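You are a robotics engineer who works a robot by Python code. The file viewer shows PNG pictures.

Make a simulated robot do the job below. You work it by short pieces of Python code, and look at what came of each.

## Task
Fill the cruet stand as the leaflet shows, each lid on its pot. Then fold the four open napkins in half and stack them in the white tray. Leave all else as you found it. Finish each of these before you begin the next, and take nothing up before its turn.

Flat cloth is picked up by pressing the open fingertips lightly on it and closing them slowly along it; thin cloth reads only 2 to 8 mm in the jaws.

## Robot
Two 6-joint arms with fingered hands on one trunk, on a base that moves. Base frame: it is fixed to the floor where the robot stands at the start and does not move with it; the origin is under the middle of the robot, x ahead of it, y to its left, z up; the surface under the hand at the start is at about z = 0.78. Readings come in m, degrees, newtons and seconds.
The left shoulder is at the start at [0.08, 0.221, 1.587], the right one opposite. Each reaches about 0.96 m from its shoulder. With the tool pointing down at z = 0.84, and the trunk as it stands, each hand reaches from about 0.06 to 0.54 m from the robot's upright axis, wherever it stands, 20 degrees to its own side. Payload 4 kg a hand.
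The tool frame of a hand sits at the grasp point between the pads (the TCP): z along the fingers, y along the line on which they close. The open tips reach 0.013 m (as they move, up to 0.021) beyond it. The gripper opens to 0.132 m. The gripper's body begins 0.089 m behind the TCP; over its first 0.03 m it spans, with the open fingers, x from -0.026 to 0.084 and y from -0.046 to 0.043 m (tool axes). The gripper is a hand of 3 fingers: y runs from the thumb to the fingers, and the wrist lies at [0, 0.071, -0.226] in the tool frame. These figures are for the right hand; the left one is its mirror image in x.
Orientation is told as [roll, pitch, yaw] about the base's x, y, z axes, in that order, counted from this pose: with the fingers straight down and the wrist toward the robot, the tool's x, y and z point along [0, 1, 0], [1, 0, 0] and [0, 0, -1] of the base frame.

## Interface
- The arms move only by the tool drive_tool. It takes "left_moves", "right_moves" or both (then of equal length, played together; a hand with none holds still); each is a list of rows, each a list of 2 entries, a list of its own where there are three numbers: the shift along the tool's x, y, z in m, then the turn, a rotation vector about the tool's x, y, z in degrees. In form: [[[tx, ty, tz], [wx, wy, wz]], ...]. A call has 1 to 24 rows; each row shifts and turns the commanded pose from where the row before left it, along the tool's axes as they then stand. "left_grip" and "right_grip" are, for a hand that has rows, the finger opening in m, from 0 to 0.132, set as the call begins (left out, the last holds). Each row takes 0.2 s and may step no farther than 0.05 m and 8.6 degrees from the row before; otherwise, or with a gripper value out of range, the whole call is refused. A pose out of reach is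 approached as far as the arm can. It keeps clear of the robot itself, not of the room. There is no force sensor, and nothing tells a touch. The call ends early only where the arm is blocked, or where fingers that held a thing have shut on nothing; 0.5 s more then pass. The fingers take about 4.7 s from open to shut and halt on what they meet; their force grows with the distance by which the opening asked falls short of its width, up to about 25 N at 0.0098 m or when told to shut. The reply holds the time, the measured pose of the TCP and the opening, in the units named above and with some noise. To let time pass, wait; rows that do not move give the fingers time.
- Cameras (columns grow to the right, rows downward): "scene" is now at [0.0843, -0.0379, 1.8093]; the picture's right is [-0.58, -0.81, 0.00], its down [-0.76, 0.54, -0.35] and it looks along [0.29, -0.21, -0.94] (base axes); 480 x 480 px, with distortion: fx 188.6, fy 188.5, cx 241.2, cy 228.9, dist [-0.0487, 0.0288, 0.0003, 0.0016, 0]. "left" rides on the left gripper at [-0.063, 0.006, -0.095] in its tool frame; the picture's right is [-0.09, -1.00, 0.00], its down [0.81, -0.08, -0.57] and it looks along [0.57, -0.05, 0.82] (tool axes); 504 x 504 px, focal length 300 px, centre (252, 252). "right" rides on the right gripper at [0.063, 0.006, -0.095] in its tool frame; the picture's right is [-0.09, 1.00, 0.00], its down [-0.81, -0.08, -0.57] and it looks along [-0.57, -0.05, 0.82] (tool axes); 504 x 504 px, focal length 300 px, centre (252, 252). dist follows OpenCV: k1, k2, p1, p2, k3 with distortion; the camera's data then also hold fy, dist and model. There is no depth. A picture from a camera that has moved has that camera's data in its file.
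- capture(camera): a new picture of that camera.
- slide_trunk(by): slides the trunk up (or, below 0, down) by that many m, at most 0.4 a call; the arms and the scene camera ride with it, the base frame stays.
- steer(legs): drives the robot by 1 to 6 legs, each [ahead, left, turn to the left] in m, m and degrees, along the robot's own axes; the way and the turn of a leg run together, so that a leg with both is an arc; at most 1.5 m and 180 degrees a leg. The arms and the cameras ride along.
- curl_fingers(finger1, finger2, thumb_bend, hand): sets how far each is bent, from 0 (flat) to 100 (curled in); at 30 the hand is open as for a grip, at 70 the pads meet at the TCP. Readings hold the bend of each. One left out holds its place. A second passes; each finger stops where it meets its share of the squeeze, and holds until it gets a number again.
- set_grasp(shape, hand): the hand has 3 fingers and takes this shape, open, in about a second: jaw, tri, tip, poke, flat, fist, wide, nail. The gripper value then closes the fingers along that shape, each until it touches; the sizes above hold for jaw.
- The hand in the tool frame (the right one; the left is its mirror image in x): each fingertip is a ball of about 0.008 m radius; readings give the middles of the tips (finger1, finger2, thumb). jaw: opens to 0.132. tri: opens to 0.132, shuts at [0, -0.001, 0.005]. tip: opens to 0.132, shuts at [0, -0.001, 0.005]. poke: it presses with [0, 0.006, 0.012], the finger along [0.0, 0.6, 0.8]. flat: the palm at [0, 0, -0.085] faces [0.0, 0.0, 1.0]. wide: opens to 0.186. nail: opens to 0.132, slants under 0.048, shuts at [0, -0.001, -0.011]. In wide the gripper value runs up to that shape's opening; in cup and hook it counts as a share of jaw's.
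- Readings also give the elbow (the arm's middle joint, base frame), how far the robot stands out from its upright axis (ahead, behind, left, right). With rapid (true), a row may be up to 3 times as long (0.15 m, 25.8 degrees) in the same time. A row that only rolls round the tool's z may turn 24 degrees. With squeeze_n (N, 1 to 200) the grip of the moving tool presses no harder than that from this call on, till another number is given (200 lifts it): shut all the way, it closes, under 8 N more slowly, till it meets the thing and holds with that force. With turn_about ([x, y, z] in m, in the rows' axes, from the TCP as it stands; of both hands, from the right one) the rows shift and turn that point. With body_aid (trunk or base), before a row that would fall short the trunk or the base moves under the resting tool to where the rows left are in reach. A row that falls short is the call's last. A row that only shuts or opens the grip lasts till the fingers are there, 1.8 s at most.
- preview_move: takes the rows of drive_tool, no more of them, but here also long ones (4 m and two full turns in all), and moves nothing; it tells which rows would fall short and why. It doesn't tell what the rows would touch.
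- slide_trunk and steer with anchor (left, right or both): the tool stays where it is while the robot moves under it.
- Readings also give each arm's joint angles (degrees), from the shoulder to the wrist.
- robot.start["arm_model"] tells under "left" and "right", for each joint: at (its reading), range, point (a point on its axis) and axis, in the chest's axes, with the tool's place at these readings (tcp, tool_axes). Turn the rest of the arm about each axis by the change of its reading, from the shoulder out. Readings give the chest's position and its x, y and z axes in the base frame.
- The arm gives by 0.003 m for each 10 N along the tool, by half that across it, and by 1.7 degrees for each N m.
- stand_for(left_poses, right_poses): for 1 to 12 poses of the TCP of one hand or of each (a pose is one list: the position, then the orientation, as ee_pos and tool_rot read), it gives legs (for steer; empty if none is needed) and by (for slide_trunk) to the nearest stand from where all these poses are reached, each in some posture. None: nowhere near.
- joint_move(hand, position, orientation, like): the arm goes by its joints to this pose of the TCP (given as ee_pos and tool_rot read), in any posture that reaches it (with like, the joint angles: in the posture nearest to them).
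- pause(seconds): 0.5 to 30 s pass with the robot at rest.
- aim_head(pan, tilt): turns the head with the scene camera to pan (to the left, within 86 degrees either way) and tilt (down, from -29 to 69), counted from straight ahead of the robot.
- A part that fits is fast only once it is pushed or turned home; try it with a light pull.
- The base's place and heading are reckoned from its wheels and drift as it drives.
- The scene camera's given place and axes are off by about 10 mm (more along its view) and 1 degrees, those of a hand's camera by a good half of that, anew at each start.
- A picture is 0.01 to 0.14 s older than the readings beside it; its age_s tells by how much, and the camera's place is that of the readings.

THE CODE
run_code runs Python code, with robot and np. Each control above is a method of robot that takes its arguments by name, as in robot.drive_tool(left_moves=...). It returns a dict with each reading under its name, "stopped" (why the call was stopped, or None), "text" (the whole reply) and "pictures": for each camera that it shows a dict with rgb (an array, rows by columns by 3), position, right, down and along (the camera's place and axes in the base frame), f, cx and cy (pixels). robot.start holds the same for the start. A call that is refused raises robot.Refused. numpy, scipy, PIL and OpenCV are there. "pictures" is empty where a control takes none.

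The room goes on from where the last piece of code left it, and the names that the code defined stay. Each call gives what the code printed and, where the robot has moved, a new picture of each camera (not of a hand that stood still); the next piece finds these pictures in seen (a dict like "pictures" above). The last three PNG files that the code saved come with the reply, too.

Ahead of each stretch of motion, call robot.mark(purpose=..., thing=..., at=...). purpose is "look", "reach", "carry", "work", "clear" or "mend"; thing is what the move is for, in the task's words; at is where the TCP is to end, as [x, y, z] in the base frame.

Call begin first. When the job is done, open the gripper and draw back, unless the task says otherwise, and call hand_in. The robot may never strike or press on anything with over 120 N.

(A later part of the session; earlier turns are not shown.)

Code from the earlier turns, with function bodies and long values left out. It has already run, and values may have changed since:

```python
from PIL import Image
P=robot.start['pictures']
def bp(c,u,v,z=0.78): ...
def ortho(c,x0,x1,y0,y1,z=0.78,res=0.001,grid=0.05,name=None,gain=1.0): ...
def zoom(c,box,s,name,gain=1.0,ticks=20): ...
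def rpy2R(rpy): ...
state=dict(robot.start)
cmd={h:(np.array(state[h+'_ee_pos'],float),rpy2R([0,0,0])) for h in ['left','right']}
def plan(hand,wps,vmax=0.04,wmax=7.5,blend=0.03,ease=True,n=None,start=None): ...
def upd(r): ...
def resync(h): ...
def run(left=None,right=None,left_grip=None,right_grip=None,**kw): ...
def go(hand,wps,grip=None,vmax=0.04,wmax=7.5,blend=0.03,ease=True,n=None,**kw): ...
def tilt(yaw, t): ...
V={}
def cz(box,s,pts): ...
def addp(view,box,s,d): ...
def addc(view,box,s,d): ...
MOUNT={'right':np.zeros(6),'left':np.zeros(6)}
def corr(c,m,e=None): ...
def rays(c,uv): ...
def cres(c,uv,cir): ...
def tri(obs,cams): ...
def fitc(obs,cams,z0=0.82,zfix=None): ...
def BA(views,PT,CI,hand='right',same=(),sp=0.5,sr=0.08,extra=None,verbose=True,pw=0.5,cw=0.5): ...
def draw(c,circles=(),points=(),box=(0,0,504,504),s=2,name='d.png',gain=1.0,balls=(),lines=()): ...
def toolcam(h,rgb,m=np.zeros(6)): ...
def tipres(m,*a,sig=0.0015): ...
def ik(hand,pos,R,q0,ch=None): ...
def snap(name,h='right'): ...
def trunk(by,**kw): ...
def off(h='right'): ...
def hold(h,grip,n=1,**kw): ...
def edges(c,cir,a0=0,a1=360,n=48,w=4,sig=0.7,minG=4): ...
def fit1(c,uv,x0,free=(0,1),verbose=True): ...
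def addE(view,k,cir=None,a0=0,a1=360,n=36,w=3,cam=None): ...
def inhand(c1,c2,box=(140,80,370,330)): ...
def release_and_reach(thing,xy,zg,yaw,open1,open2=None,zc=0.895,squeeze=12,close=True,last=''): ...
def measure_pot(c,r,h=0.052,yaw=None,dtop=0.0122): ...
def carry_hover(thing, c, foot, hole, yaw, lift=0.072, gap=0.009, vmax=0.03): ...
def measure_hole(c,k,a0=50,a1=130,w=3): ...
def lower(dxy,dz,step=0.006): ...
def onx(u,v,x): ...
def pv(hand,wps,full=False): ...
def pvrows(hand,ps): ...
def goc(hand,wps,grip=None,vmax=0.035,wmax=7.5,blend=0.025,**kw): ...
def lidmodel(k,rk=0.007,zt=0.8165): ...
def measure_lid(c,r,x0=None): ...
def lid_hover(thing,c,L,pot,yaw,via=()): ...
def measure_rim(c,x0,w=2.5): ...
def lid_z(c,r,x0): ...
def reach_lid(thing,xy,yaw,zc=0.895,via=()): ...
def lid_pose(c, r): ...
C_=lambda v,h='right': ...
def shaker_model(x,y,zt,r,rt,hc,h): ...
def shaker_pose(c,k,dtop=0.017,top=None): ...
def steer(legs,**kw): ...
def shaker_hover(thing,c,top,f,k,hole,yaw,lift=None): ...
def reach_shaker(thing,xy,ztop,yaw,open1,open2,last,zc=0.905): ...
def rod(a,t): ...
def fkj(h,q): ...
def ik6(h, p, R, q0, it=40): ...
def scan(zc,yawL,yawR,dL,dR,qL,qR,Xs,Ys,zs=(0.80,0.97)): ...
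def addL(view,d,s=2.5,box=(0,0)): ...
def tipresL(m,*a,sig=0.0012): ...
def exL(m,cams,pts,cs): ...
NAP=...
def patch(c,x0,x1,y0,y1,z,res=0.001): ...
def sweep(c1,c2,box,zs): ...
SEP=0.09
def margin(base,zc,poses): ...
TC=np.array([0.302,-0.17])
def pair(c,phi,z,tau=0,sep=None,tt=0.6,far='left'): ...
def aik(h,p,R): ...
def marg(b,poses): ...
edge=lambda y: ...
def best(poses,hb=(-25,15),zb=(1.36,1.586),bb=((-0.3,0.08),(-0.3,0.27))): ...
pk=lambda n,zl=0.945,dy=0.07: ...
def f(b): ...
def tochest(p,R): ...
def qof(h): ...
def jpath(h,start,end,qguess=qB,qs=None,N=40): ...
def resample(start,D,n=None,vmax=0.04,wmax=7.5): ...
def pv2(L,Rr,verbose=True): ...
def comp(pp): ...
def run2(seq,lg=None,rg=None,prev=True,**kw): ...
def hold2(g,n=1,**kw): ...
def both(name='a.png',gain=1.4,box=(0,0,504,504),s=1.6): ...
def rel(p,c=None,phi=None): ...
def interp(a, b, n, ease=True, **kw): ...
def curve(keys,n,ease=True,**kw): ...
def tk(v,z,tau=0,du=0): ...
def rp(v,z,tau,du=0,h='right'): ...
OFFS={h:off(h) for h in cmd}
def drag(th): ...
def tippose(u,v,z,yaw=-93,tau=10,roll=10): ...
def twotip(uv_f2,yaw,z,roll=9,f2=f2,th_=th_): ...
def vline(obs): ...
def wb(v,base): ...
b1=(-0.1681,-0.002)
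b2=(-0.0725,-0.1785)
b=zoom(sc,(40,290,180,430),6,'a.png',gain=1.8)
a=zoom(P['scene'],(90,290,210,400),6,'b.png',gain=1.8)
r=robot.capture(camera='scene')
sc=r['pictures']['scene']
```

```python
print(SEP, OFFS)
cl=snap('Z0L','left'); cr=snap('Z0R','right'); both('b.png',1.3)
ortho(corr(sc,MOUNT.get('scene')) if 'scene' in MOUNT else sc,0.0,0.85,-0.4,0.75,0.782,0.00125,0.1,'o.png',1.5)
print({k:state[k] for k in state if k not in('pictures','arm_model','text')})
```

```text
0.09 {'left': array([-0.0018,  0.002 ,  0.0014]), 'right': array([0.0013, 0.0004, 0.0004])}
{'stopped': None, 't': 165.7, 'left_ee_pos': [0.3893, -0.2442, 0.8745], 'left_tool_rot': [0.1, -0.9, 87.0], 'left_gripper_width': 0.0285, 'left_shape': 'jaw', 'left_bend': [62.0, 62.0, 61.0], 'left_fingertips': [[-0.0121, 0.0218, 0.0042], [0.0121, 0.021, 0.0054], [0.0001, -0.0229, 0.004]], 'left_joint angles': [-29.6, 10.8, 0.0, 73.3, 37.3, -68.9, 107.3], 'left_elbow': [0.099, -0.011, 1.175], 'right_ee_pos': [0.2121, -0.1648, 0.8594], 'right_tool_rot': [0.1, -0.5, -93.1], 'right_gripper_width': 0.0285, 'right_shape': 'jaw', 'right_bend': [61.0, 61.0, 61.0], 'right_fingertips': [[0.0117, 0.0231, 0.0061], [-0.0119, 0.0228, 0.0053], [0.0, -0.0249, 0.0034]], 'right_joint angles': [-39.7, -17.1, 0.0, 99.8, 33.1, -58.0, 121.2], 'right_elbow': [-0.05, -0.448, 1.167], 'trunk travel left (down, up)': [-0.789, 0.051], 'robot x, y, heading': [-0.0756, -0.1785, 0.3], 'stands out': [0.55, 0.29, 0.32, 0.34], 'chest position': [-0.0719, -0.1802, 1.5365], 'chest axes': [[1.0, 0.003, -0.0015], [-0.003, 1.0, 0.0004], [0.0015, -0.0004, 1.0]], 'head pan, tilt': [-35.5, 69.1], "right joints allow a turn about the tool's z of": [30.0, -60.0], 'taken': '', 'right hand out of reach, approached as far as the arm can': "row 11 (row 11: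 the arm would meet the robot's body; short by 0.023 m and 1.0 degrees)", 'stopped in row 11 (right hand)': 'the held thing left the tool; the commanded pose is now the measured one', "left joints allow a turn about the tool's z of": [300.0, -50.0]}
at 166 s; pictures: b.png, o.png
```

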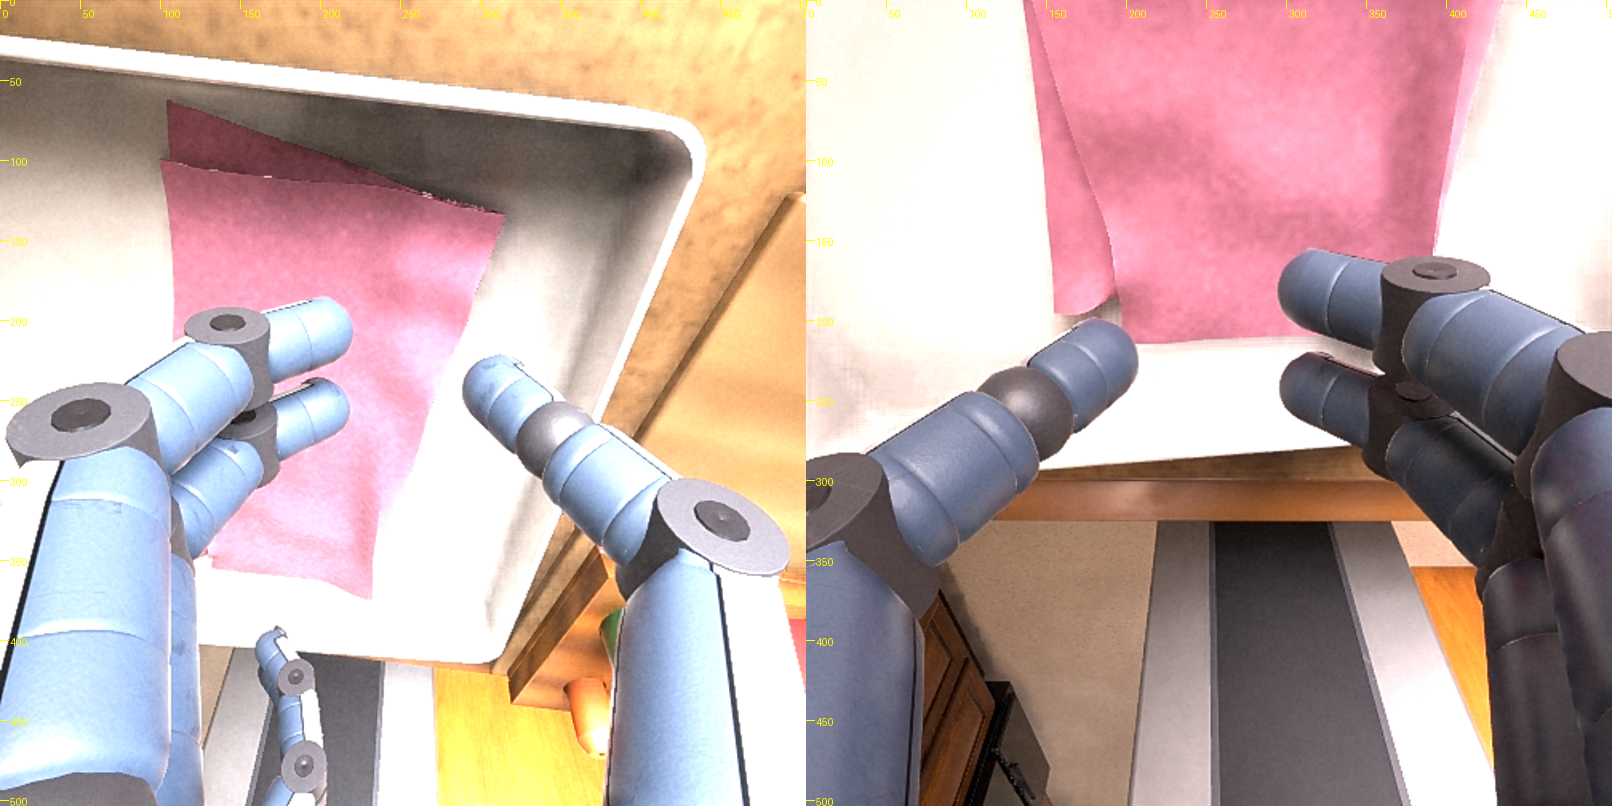

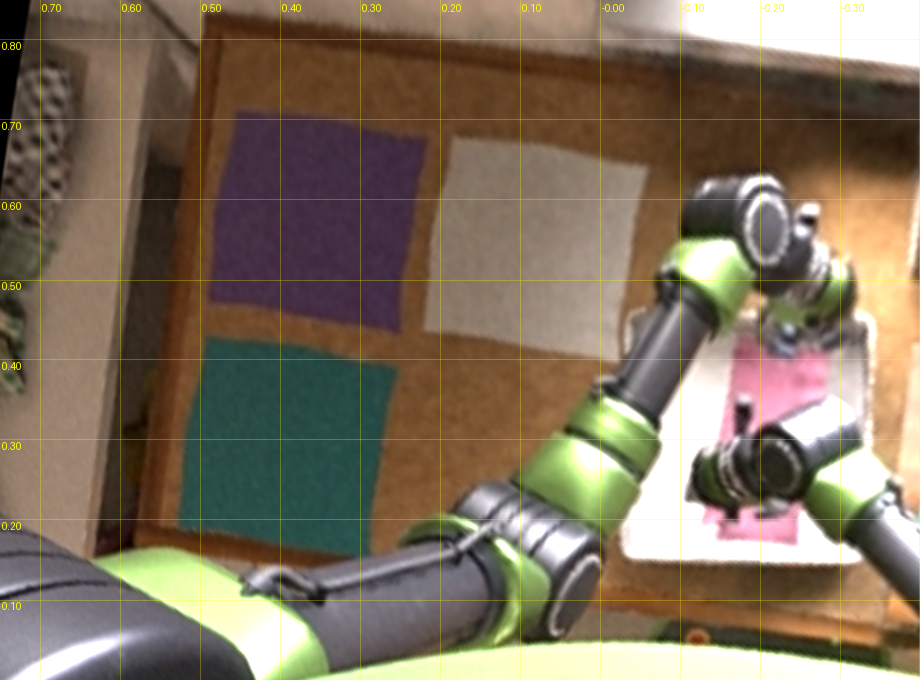

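```python
for n,c,u,v,z in [('farL bot',cl,104.4,63.1,0.787),('farL top',cl,100.6,100,0.789),('farR',cl,315.6,133,0.789),('nearR',cl,233,375,0.793),('nearL top',cl,132.5,354,0.789),('nearL bot R',cr,155,196,0.787),('nearL top R',cr,197.5,214,0.789),('midL',cl,108,200,0.789),('midR',cl,268,255,0.79)]:
    p=bp(c,u,v,z); print(n,np.round(p,4),rel(p,TC,-3),rel(p,TC,-9))
ortho(cl,0.12,0.48,-0.35,0.0,0.788,0.0004,0.05,'o.png',1.1)
WC=np.array([0.5577,0.0892])
def laykeys(phi,c0,dz=0.0):
    v=np.array([-np.sin(np.radians(phi)),np.cos(np.radians(phi))])
    return [(*(c0+v*a),phi,z+dz,t) for a,z,t in [(0.05,0.955,0),(0.048,0.915,0),(0.028,0.886,3),(0.0,0.862,8),(-0.04,0.832,16),(-0.072,0.813,24)]]
lay=[pair(k[:2],k[2],k[3],k[4]) for k in laykeys(-9,TC,0.004)]
wp=[pair(WC,-10.8,z) for z in (0.7935,0.86,0.955)]
for b in [(-0.01,-0.03,-14,1.466),(-0.01,-0.03,-14,1.44),(0.0,-0.03,-12,1.47)]:
    print(b,marg(b,wp),marg(b,lay))
print(best(wp+lay))
```

```text
farL bot [ 0.4404 -0.1623  0.787 ] [0.1378 0.015 ] [0.1355 0.0293]
farL top [ 0.423  -0.1567  0.789 ] [0.1202 0.0196] [0.1175 0.032 ]
farR [ 0.4112 -0.2778  0.789 ] [ 0.1147 -0.102 ] [ 0.1247 -0.0894]
nearR [ 0.168  -0.2314  0.793 ] [-0.1306 -0.0683] [-0.1228 -0.0816]
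nearL top [ 0.1914 -0.1301  0.789 ] [-0.1125  0.0341] [-0.1155  0.0221]
nearL bot R [ 0.1981 -0.1064  0.787 ] [-0.1071  0.0581] [-0.1126  0.0466]
nearL top R [ 0.1843 -0.1281  0.789 ] [-0.1197  0.0357] [-0.1228  0.023 ]
midL [ 0.3619 -0.1462  0.789 ] [0.0586 0.0269] [0.0554 0.0328]
midR [ 0.3228 -0.2566  0.79  ] [ 0.0253 -0.0854] [ 0.0341 -0.0823]
(-0.01, -0.03, -14, 1.466) (np.float64(10.60304853291241), 2, 'left', 'wrist') (np.float64(7.962753982891243), 5, 'right', 'wrist')
(-0.01, -0.03, -14, 1.44) (np.float64(7.566059995453259), 2, 'left', 'wrist') (np.float64(5.749692903090917), 5, 'right', 'wrist')
(0.0, -0.03, -12, 1.47) (np.float64(11.17979885572555), 2, 'left', 'wrist') (np.float64(3.405362956042321), 5, 'right', 'body')
(array([ -0.02 ,  -0.039, -14.197,   1.461]), (np.float64(9.925302474824967), 0, 'left', 'bend'))
at 166 s; pictures: o.png
```

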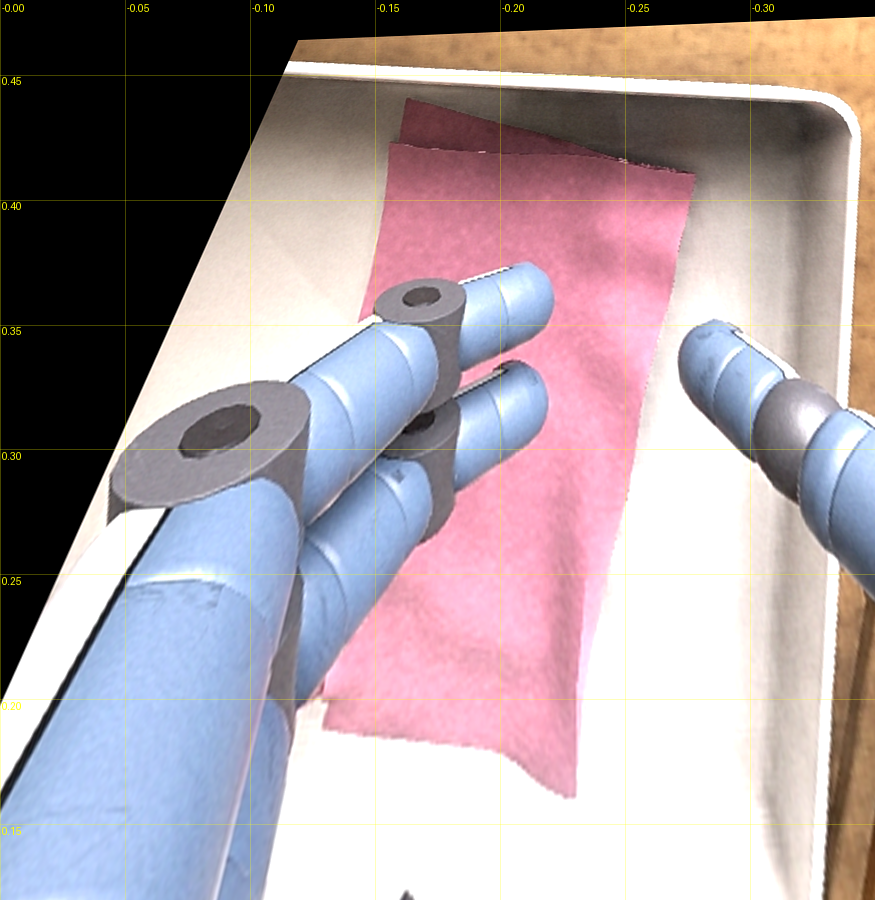

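```python
def legto(x,y,h):
    x0,y0,h0=state['robot x, y, heading']; th=np.radians(h-h0); c,s=np.cos(np.radians(h0)),np.sin(np.radians(h0))
    d=np.array([[c,s],[-s,c]])@np.array([x-x0,y-y0])
    if abs(th)>1e-4:
        Vm=np.array([[np.sin(th),-(1-np.cos(th))],[1-np.cos(th),np.sin(th)]])/th; d=np.linalg.solve(Vm,d)
    return [float(d[0]),float(d[1]),float(h-h0)]
lg=legto(-0.02,-0.036,-14); print(lg)
robot.mark(purpose='reach',thing='white napkin',at=[0.646,0.072,0.86])
r=steer([lg]); print(r['text'])
```

```text
[0.03830642295397653, 0.14849936916771406, -14.3]
left t 167.6 pos [ 0.4154 -0.2119  0.8741] rot [0.1, -0.6, 73.1] w 0.0285 dev mm [-1.1  2.4  1.4] deg [0. 0. 0.] q [-29.5, 10.8, 0.0, 73.2, 37.5, -68.8, 107.2]
right t 167.6 pos [ 0.2626 -0.0924  0.8591] rot [0.1, -0.7, -107.0] w 0.0285 dev mm [ 1.5  0.6 -0.2] deg [0. 0. 0.] q [-39.8, -17.0, 0.0, 99.8, 33.0, -58.0, 121.4]
[-0.0196, -0.0397, -13.9] [-0.0163, -0.038, 1.5365] None
t: 167.6
left_ee_pos: [0.4154, -0.2119, 0.8741]
left_tool_rot: [0.1, -0.6, 73.1]
left_gripper_width: 0.0285
left_shape: jaw
left_bend: [62.0, 62.0, 61.0]
left_fingertips: [[-0.0121, 0.0218, 0.0042], [0.0121, 0.021, 0.0054], [0.0001, -0.0229, 0.004]]
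left_joint angles: [-29.5, 10.8, 0.0, 73.2, 37.5, -68.8, 107.2]
left_elbow: [0.188, 0.083, 1.175]
right_ee_pos: [0.2626, -0.0924, 0.8591]
right_tool_rot: [0.1, -0.7, -107.0]
right_gripper_width: 0.0285
right_shape: jaw
right_bend: [61.0, 61.0, 61.0]
right_fingertips: [[0.0117, 0.0231, 0.0061], [-0.0119, 0.0228, 0.0053], [0.0, -0.0249, 0.0034]]
right_joint angles: [-39.8, -17.0, 0.0, 99.8, 33.0, -58.0, 121.4]
right_elbow: [-0.061, -0.305, 1.167]
trunk travel left (down, up): [-0.789, 0.051]
robot x, y, heading: [-0.0196, -0.0397, -13.9]
stands out: [0.55, 0.29, 0.32, 0.34]
chest position: [-0.0163, -0.038, 1.5365]
chest axes: [[0.9715, -0.2372, -0.0021], [0.2372, 0.9715, -0.0013], [0.0024, 0.0007, 1.0]]
head pan, tilt: [-35.5, 69.1]
at 168 s; pictures: scene, right, left
```

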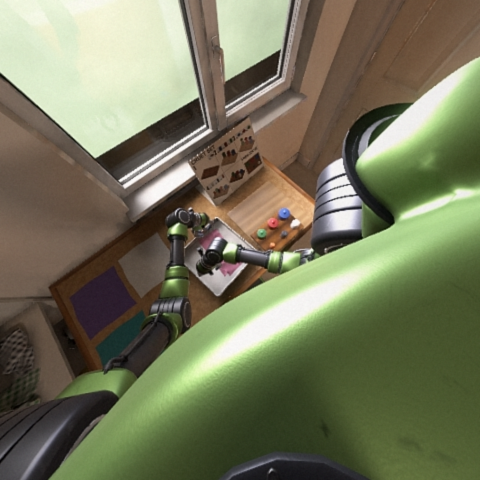

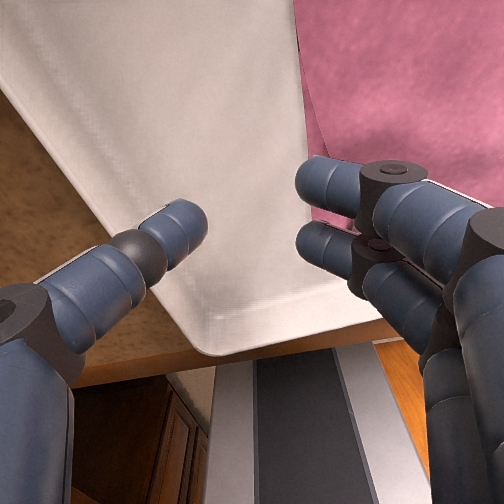

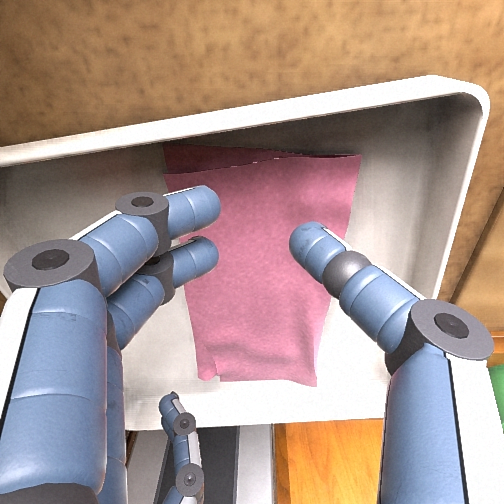

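```python
cl=snap('Z1L','left'); cr=snap('Z1R','right')
for n,c,u,v,z in [('farL bot',cl,164,143,0.787),('farL top',cl,167,174,0.789),('farR',cl,361,155,0.789),('nearR',cl,316,386,0.793),('nearL top',cl,220,381,0.789),('nearL bot',cl,199,378,0.789)]:
    p=bp(c,u,v,z); print(n,np.round(p,4),rel(p,TC,-9))
OFFS={h:off(h) for h in cmd}
NC=WC.copy(); NPHI=-10.8
tgt=comp(pair(NC,NPHI,0.935))
L=plan('left',[tgt['left']],vmax=0.04); n=len(L); Rr=plan('right',[tgt['right']],n=n)
print(n,min(np.linalg.norm(a[0]-b[0]) for a,b in zip(L,Rr)))
assert pv2(L,Rr)
robot.mark(purpose='reach',thing='white napkin',at=list(pair(NC,NPHI,0.86)['left'][0]))
r=run(left=L,right=Rr,left_grip=0.033,right_grip=0.033)
if not r['stopped']:
    trunk(-0.075)
print(state['chest position'])
cl=snap('Z2L','left'); cr=snap('Z2R','right')
```

```text
farL bot [ 0.4399 -0.1612  0.787 ] [0.1348 0.0303]
farL top [ 0.4219 -0.1567  0.789 ] [0.1163 0.0319]
farR [ 0.4105 -0.276   0.789 ] [ 0.1238 -0.0878]
nearR [ 0.1678 -0.2303  0.793 ] [-0.1231 -0.0805]
nearL top [ 0.189  -0.1288  0.789 ] [-0.118  0.023]
nearL bot [ 0.1987 -0.108   0.789 ] [-0.1118  0.0451]
11 0.18235169971204448
left t 171.2 pos [0.6447 0.0712 0.9366] rot [-0.2, -0.6, 79.2] w 0.0339 dev mm [-2.5  1.3  3. ] deg [-0.  -0.2 -0. ] q [11.8, 26.9, 0.0, 60.3, 38.9, -93.1, 81.2]
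right t 171.2 pos [0.4685 0.105  0.9359] rot [0.0, -0.7, -101.0] w 0.0308 dev mm [ 0.7 -0.5  0.7] deg [-0.1  0.  -0.2] q [-48.5, 27.2, 0.0, 59.8, 30.5, -60.3, 126.6]
left t 172.6 pos [0.6449 0.0712 0.8619] rot [-0.2, -0.6, 79.2] w 0.0339 dev mm [-2.3  1.3  3.3] deg [-0.  -0.2 -0. ] q [11.8, 27.0, 0.0, 60.3, 38.9, -93.2, 81.2]
right t 172.6 pos [0.4689 0.105  0.8614] rot [0.0, -0.7, -101.0] w 0.0308 dev mm [ 1.1 -0.5  1.2] deg [-0.1  0.  -0.2] q [-48.5, 27.1, 0.0, 59.9, 30.5, -60.3, 126.7]
[-0.0154, -0.0383, 1.4615]
at 173 s; pictures: scene, right, left
```

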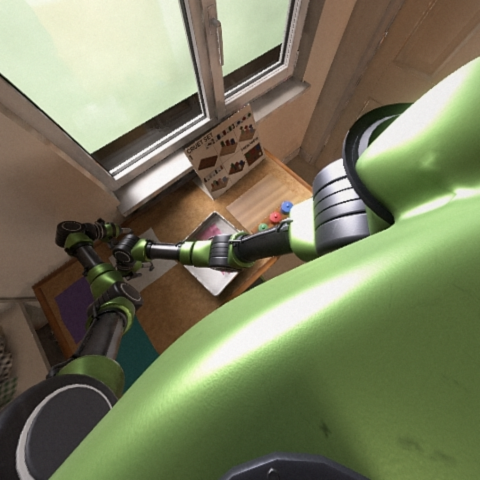

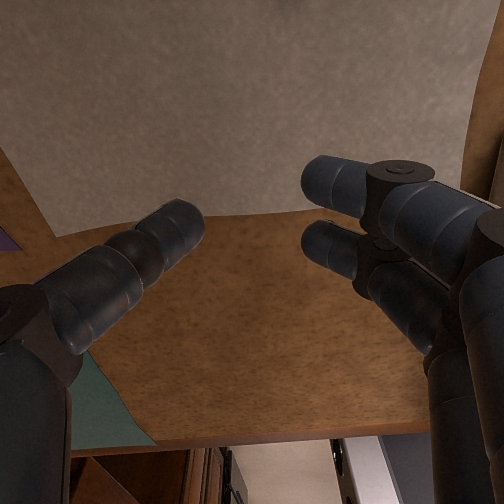

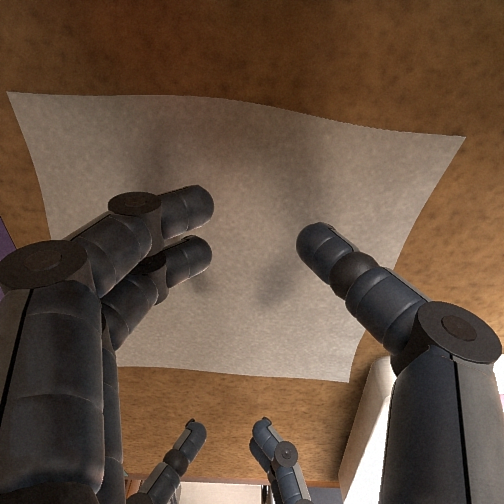

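```python
both('b.png',1.8)
ortho(cl,0.38,0.75,-0.1,0.28,0.7818,0.0004,0.05,'o.png',1.6)
ortho(cr,0.36,0.60,-0.1,0.28,0.7818,0.0004,0.05,'o2.png',2.0)
for n,c,u,v in [('FL',cl,7.5,92,),('FR',cl,465.5,137),('NR',cl,348.5,382),('NL',cr,57,237)]:
    p=bp(c,u,v,0.7818); print(n,np.round(p,4),rel(p))
```

```text
FL [0.6993 0.1977 0.7818] [0.1188 0.1331]
FR [ 0.6539 -0.0488  0.7818] [ 0.1204 -0.1175]
NR [ 0.4098 -0.0062  0.7818] [-0.1274 -0.1215]
NL [0.4517 0.2416 0.7818] [-0.1327  0.1298]
at 173 s; pictures: b.png, o.png, o2.png
```

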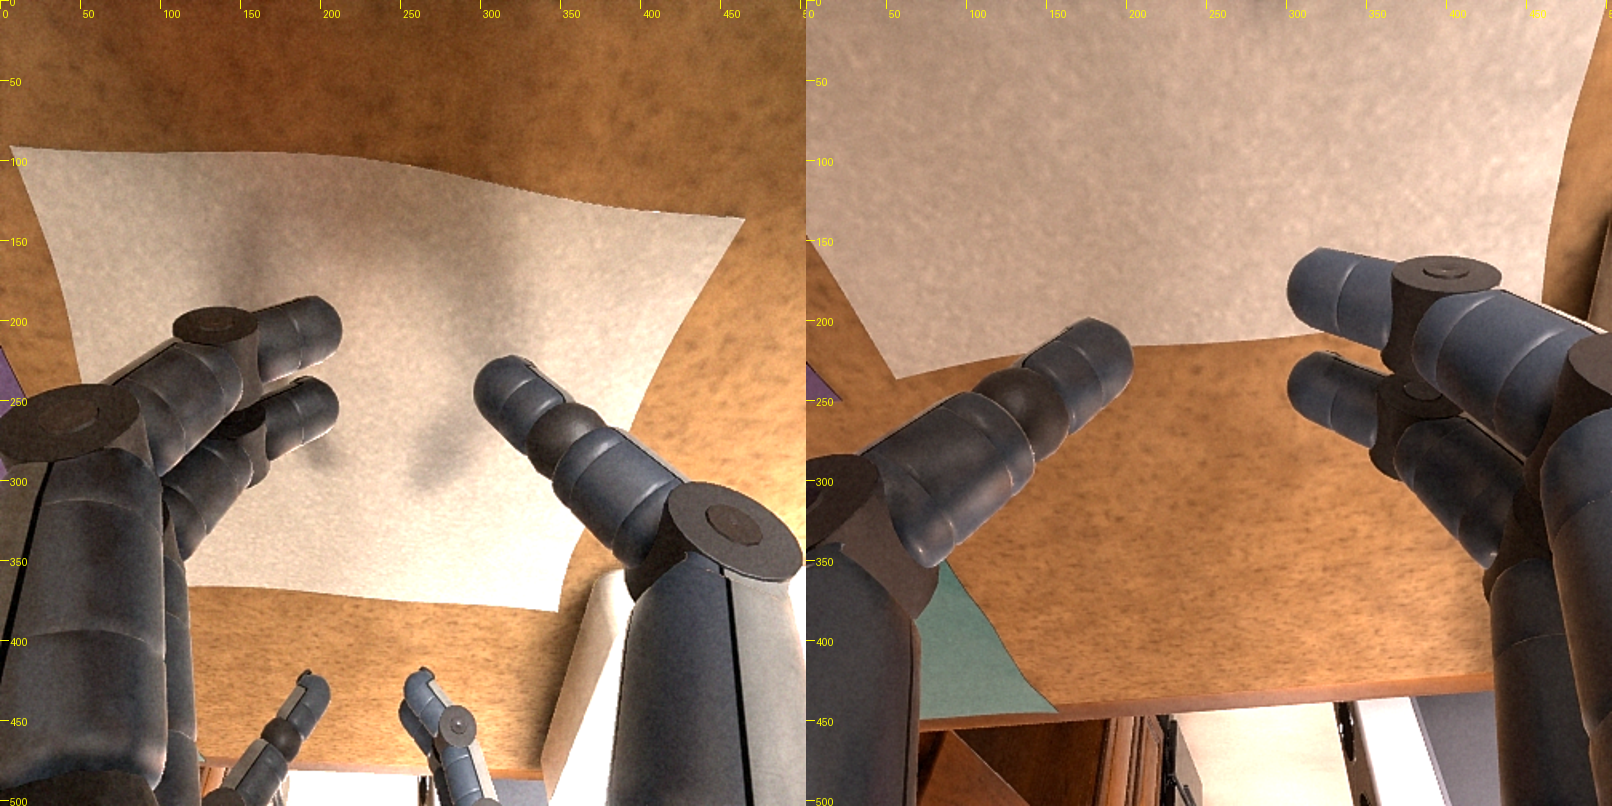

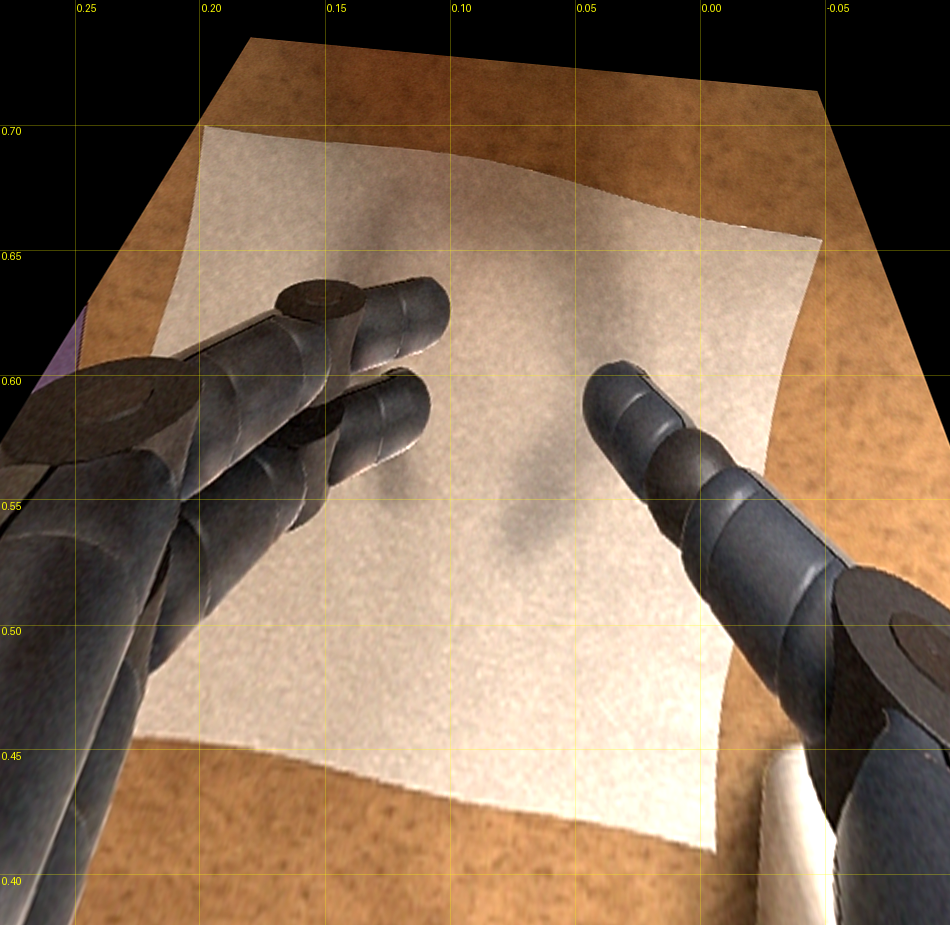

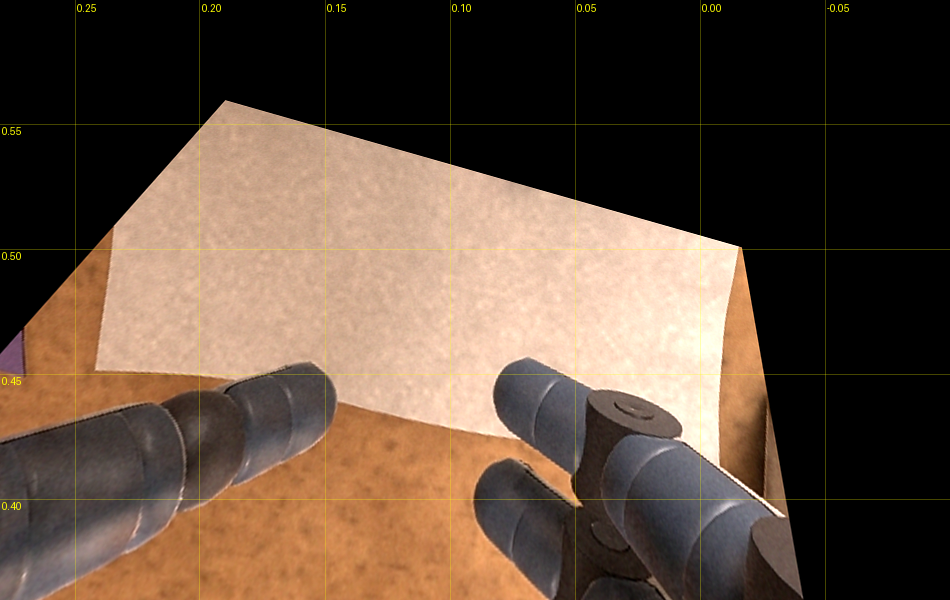

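```python
NAP['white']=np.array([[0.6539,-0.0488],[0.6993,0.1977],[0.4517,0.2416],[0.4098,-0.0062]])
NC=NAP['white'].mean(0); NPHI=-10.0
def tipsw(h): 
    return np.array(state[h+'_ee_pos'])+np.array(state[h+'_fingertips'])@rpy2R(state[h+'_tool_rot']).T
def showtips():
    for h in ('left','right'):
        T=tipsw(h); print(h,'w',state[h+'_gripper_width'],[ (tuple(rel(t)),round(t[2]-0.008,4)) for t in T])
showtips()
OFFS={h:off(h) for h in cmd}
vN=np.array([-np.sin(np.radians(NPHI)),np.cos(np.radians(NPHI))]); PC=NC+0.002*vN
robot.mark(purpose='reach',thing='white napkin',at=list(pair(PC,NPHI,0.7935)['left'][0]))
r=run2(interp((*WC,-10.8,0.861,0),(*PC,NPHI,0.800,0),4))
showtips(); print(state['left_fingertips'],state['right_fingertips'])
```

```text
left w 0.0339 [((np.float64(0.1062), np.float64(0.0168)), np.float64(0.8499)), ((np.float64(0.083), np.float64(0.016)), np.float64(0.8491)), ((np.float64(0.0936), np.float64(-0.0345)), np.float64(0.8492))]
right w 0.0308 [((np.float64(-0.0734), np.float64(-0.03)), np.float64(0.8472)), ((np.float64(-0.0976), np.float64(-0.0313)), np.float64(0.847)), ((np.float64(-0.0845), np.float64(0.0192)), np.float64(0.8493))]
left t 173.9 pos [0.6429 0.0825 0.7998] rot [0.0, -0.4, 80.1] w 0.0339 dev mm [-2.1  1.4  3.1] deg [-0.2  0.   0.1] q [13.0, 30.5, 0.0, 43.7, 39.2, -83.5, 72.8]
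right t 173.9 pos [0.4653 0.1144 0.7992] rot [0.2, -0.4, -100.3] w 0.0308 dev mm [1.  0.2 0.4] deg [ 0.2 -0.2 -0.3] q [-49.4, 32.0, 0.0, 41.0, 36.2, -48.1, 117.2]
left w 0.0339 [((np.float64(0.1019), np.float64(0.0278)), np.float64(0.7877)), ((np.float64(0.0787), np.float64(0.0265)), np.float64(0.787)), ((np.float64(0.0901), np.float64(-0.0237)), np.float64(0.7872))]
right w 0.0308 [((np.float64(-0.0779), np.float64(-0.0223)), np.float64(0.785)), ((np.float64(-0.1024), np.float64(-0.0228)), np.float64(0.7846)), ((np.float64(-0.09), np.float64(0.0279)), np.float64(0.7872))]
[[-0.0117, 0.0256, 0.0043], [0.0115, 0.0244, 0.005], [0.0002, -0.0259, 0.0044]] [[0.0124, 0.0249, 0.0064], [-0.0121, 0.0255, 0.0067], [0.0001, -0.0252, 0.0038]]
at 174 s; pictures: scene, right, left
```

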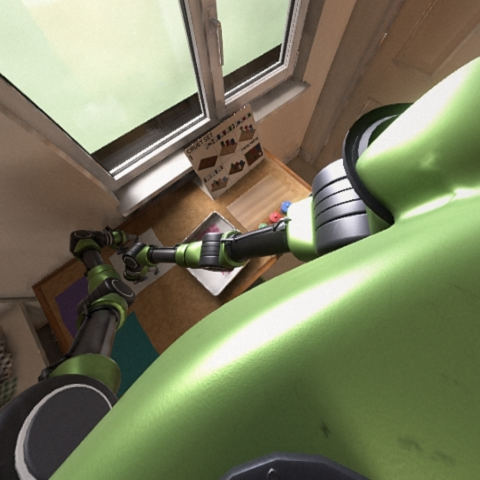

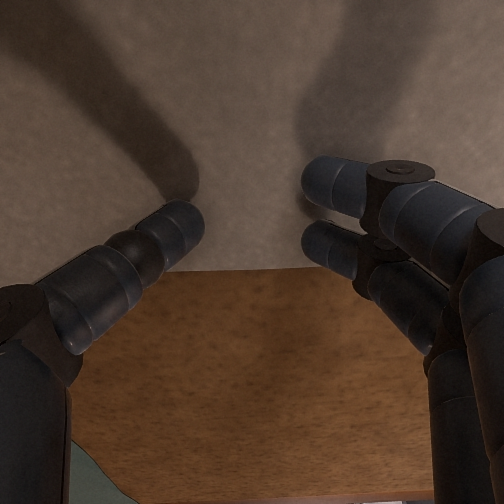

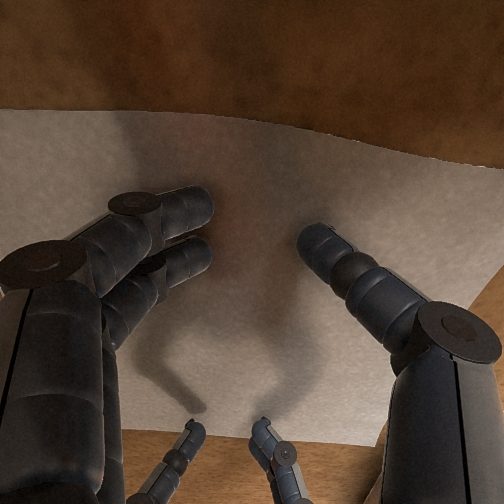

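```python
for k,c in V.items():
    if 'tcp' in c and k[0] in 'NXYW' :
        print(k,np.round(c['tcp'],4),np.round(c['tips'][:,1:],4).tolist())
```

```text
N [ 0.1595 -0.6456  0.8163] [[0.0099, 0.0051], [0.0108, 0.0053], [-0.0122, 0.0034]]
W0 [ 0.2724 -0.5007  0.8303] [[0.0316, 0.0055], [0.0315, 0.0063], [-0.0334, 0.0044]]
W1 [ 0.2722 -0.5007  0.8302] [[0.0165, 0.0048], [0.0168, 0.0062], [-0.0176, 0.0035]]
W2 [ 0.1063 -0.385   0.8624] [[0.0165, 0.0048], [0.0157, 0.0061], [-0.0176, 0.0035]]
W3 [ 0.1072 -0.3838  0.8378] [[0.0165, 0.0048], [0.0157, 0.0061], [-0.0176, 0.0035]]
W4 [ 0.1072 -0.3839  0.837 ] [[0.0296, 0.0046], [0.0294, 0.0051], [-0.0297, 0.004]]
X0 [ 0.1248 -0.3554  0.91  ] [[0.0296, 0.0046], [0.0294, 0.0051], [-0.0297, 0.004]]
Y0L [0.3568 0.1229 0.8615] [[0.029, 0.0054], [0.029, 0.0052], [-0.03, 0.0036]]
Y0R [0.1815 0.1557 0.86  ] [[0.0296, 0.0046], [0.0294, 0.0051], [-0.0297, 0.004]]
Y1L [0.3585 0.1196 0.7951] [[0.029, 0.0054], [0.029, 0.0052], [-0.03, 0.0036]]
Y1R [0.1822 0.1545 0.7945] [[0.0296, 0.0046], [0.0294, 0.0051], [-0.0297, 0.004]]
Y2L [0.3586 0.119  0.796 ] [[0.0055, 0.0056], [0.0056, 0.0065], [-0.0106, 0.0052]]
Y2R [0.1833 0.1545 0.7945] [[0.001, 0.0028], [0.0041, 0.0015], [-0.0093, 0.0012]]
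Y3L [0.3578 0.1198 0.8248] [[0.003, 0.0051], [0.0036, 0.0061], [-0.0079, 0.0051]]
Y3R [0.1827 0.1535 0.825 ] [[0.0004, 0.0024], [0.0041, 0.0015], [-0.0079, 0.0008]]
Y4L [0.3578 0.12   0.8747] [[0.003, 0.0051], [0.0036, 0.0061], [-0.0079, 0.0051]]
Y4R [0.1824 0.1538 0.8745] [[0.0004, 0.0024], [0.0041, 0.0015], [-0.0079, 0.0008]]
Y5L [0.2974 0.0708 0.9551] [[0.003, 0.0051], [0.0036, 0.0061], [-0.0077, 0.0037]]
Y5R [0.1193 0.08   0.9552] [[0.0004, 0.0024], [0.0041, 0.0015], [-0.0079, 0.0008]]
Y6L [ 0.3948 -0.1073  0.9554] [[0.003, 0.0051], [0.0036, 0.0061], [-0.0077, 0.0037]]
Y6R [ 0.2162 -0.0985  0.9553] [[0.0004, 0.0024], [0.0041, 0.0015], [-0.0079, 0.0008]]
Y7L [ 0.3918 -0.1751  0.862 ] [[0.003, 0.0051], [0.0036, 0.0061], [-0.0077, 0.0037]]
Y7R [ 0.2127 -0.1654  0.8621] [[0.0004, 0.0024], [0.0041, 0.0015], [-0.0079, 0.0008]]
Y8L [ 0.3882 -0.2499  0.8127] [[0.002, 0.0056], [0.0036, 0.0061], [-0.0077, 0.0037]]
Y8R [ 0.2086 -0.2403  0.8125] [[0.0006, 0.0042], [0.0041, 0.0015], [-0.0079, 0.0008]]
Y9L [ 0.3885 -0.2516  0.8154] [[0.0218, 0.0042], [0.021, 0.0054], [-0.0229, 0.004]]
Y9R [ 0.2087 -0.2415  0.8154] [[0.0221, 0.0056], [0.0219, 0.0049], [-0.0231, 0.0042]]
Y10L [ 0.3885 -0.2516  0.8154] [[0.0218, 0.0042], [0.021, 0.0054], [-0.0229, 0.004]]
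Y10R [ 0.2087 -0.2415  0.8154] [[0.0221, 0.0056], [0.0219, 0.0049], [-0.0231, 0.0042]]
Y11L [ 0.3892 -0.2443  0.8745] [[0.0218, 0.0042], [0.021, 0.0054], [-0.0229, 0.004]]
Y11R [ 0.1951 -0.2451  0.8398] [[0.0221, 0.0056], [0.0219, 0.0049], [-0.0231, 0.0042]]
Y12L [ 0.3892 -0.2443  0.8746] [[0.0218, 0.0042], [0.021, 0.0054], [-0.0229, 0.004]]
Y12R [ 0.1936 -0.1719  0.8025] [[0.0221, 0.0056], [0.0219, 0.0049], [-0.0231, 0.0042]]
Y13L [ 0.3893 -0.2443  0.8746] [[0.0218, 0.0042], [0.021, 0.0054], [-0.0229, 0.004]]
Y13R [ 0.2023 -0.1549  0.8036] [[0.0221, 0.0056], [0.0219, 0.0049], [-0.0231, 0.0042]]
Y14R [ 0.1915 -0.1422  0.8047] [[0.0221, 0.0056], [0.0207, 0.0054], [-0.0231, 0.0042]]
Y15L [ 0.3892 -0.2443  0.8746] [[0.0218, 0.0042], [0.021, 0.0054], [-0.0229, 0.004]]
Y15R [ 0.1986 -0.1239  0.8048] [[0.0221, 0.0056], [0.0221, 0.0049], [-0.0231, 0.0042]]
Y16L [ 0.3888 -0.2441  0.8746] [[0.0218, 0.0042], [0.021, 0.0054], [-0.0229, 0.004]]
Y16R [ 0.2091 -0.1342  0.8007] [[0.0221, 0.0056], [0.0221, 0.0049], [-0.0222, 0.0026]]
Y17L [ 0.3891 -0.2441  0.8746] [[0.0218, 0.0042], [0.021, 0.0054], [-0.0229, 0.004]]
Y17R [ 0.209  -0.1356  0.7994] [[0.0089, 0.0044], [0.0066, 0.0043], [-0.01, 0.0024]]
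Y18L [ 0.3893 -0.2442  0.8745] [[0.0218, 0.0042], [0.021, 0.0054], [-0.0229, 0.004]]
Y18R [ 0.2121 -0.1648  0.8594] [[0.0231, 0.0061], [0.0228, 0.0053], [-0.0249, 0.0034]]
at 174 s; pictures: none, as the robot has not moved
```

```python
rows=[]
for h in 'LR':
    rows.append(np.hstack([np.clip(V[k+h]['rgb']*1.4,0,255).astype(np.uint8) for k in ('Y1','Y2','Y3','Y4')]))
Image.fromarray(np.vstack(rows)).save('b.png')
rows=[]
for h in 'LR':
    rows.append(np.hstack([np.clip(V[k+h]['rgb']*1.2,0,255).astype(np.uint8) for k in ('Y6','Y7','Y8','Y9')]))
Image.fromarray(np.vstack(rows)).save('b2.png')
```

```text
at 174 s; pictures: none, as the robot has not moved
```

```python
import os
Image.open('b.png').resize((1600,800),Image.LANCZOS).save('c1.png')
Image.open('b2.png').resize((1600,800),Image.LANCZOS).save('c2.png')
print(os.getcwd(), os.path.getsize('c1.png'), os.path.getsize('b.png'))
```

```text
/workdir/runs/start0 1930170 3006650
at 174 s; pictures: c1.png, c2.png
```

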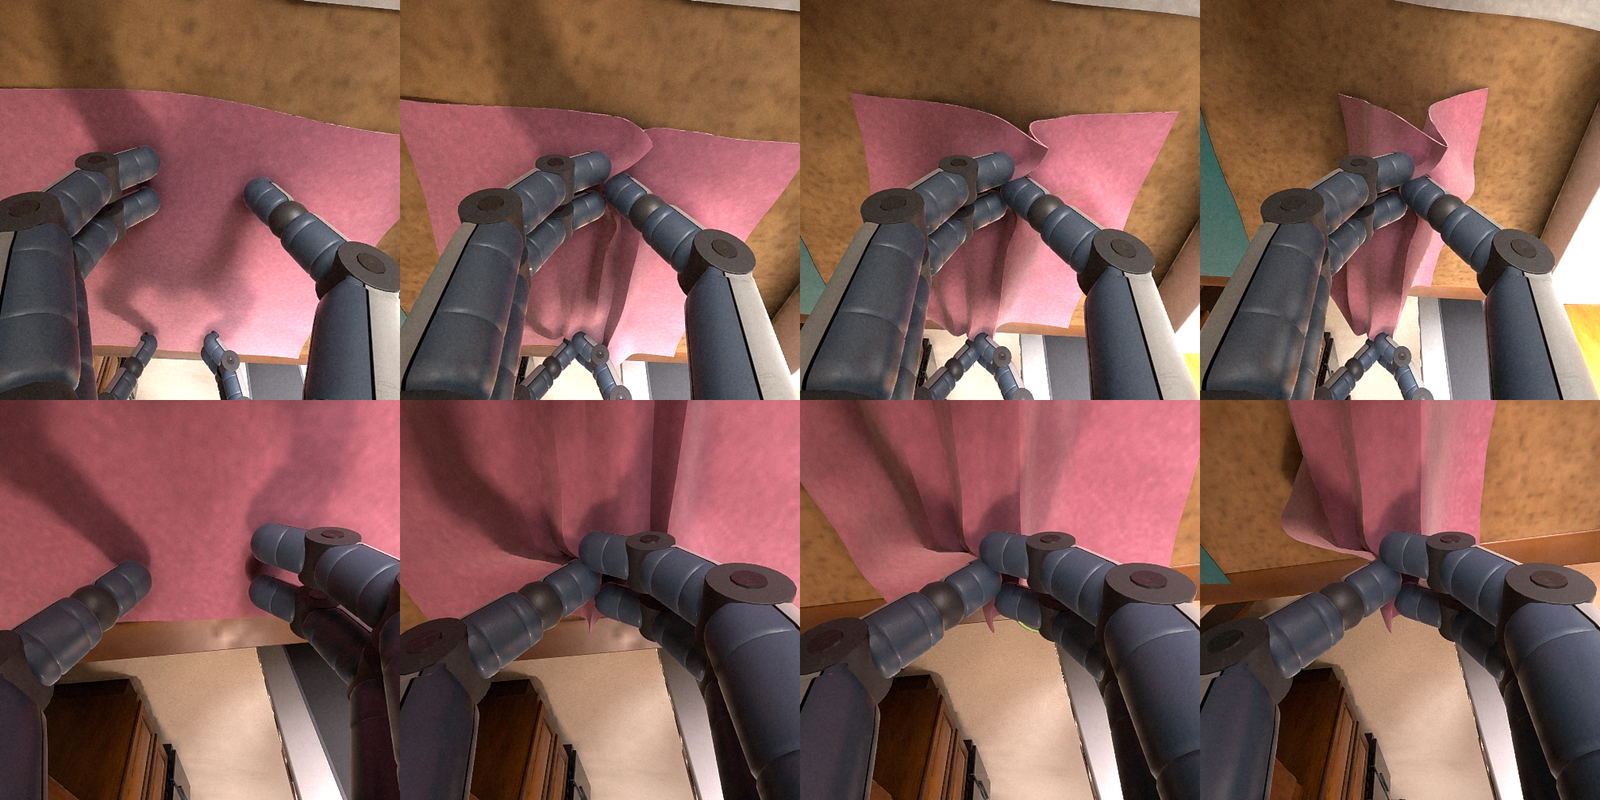

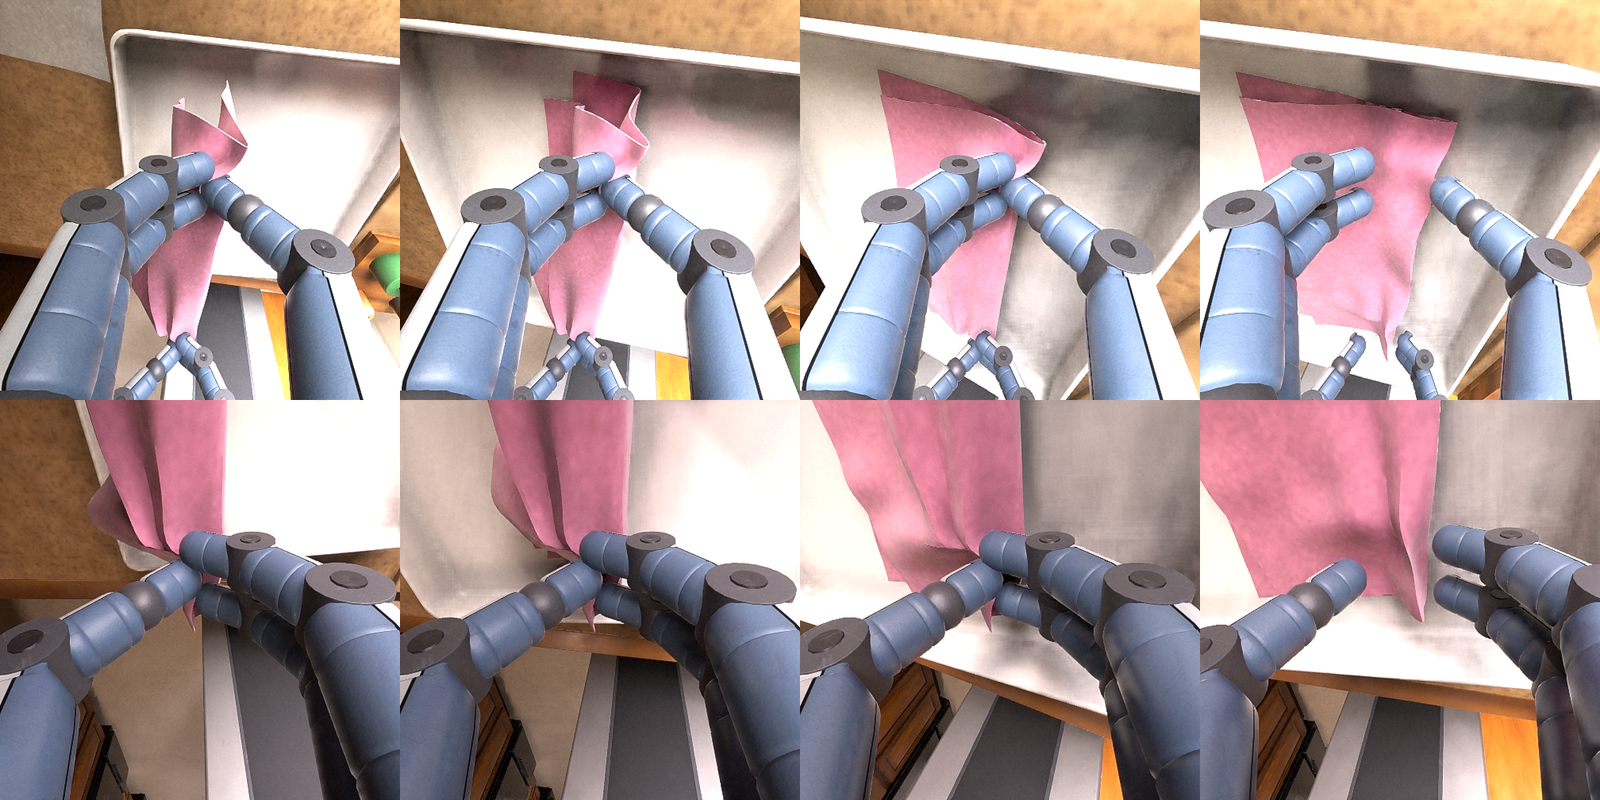

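```python
OFFS={h:off(h) for h in cmd}
robot.mark(purpose='work',thing='white napkin',at=list(pair(PC,NPHI,0.7935)['left'][0]))
r=run2(interp((*PC,NPHI,0.7995,0),(*PC,NPHI,0.7933,0),2))
showtips(); cl=snap('Z3L','left'); cr=snap('Z3R','right')
zs=[state[h+'_ee_pos'][2] for h in ('left','right')]; print(zs)
both('b.png',1.8)
```

```text
left t 174.8 pos [0.6427 0.0823 0.7945] rot [-0.1, -0.4, 80.1] w 0.0339 dev mm [-2.   1.3  4.3] deg [-0.2 -0.1  0.1] q [13.1, 31.2, 0.0, 41.3, 39.4, -82.2, 71.7]
right t 174.8 pos [0.4651 0.1139 0.7951] rot [0.2, -0.3, -100.3] w 0.0316 dev mm [0.7 0.5 2.2] deg [ 0.3 -0.2 -0.3] q [-49.3, 32.6, 0.0, 39.0, 37.1, -47.1, 115.9]
left w 0.0339 [((np.float64(0.102), np.float64(0.0257)), np.float64(0.7816)), ((np.float64(0.0782), np.float64(0.0259)), np.float64(0.7819)), ((np.float64(0.0899), np.float64(-0.024)), np.float64(0.7819))]
right w 0.0316 [((np.float64(-0.078), np.float64(-0.0228)), np.float64(0.7809)), ((np.float64(-0.102), np.float64(-0.0232)), np.float64(0.7822)), ((np.float64(-0.0901), np.float64(0.0274)), np.float64(0.7832))]
[0.7945, 0.7951]
at 175 s; pictures: scene, right, left, b.png
```

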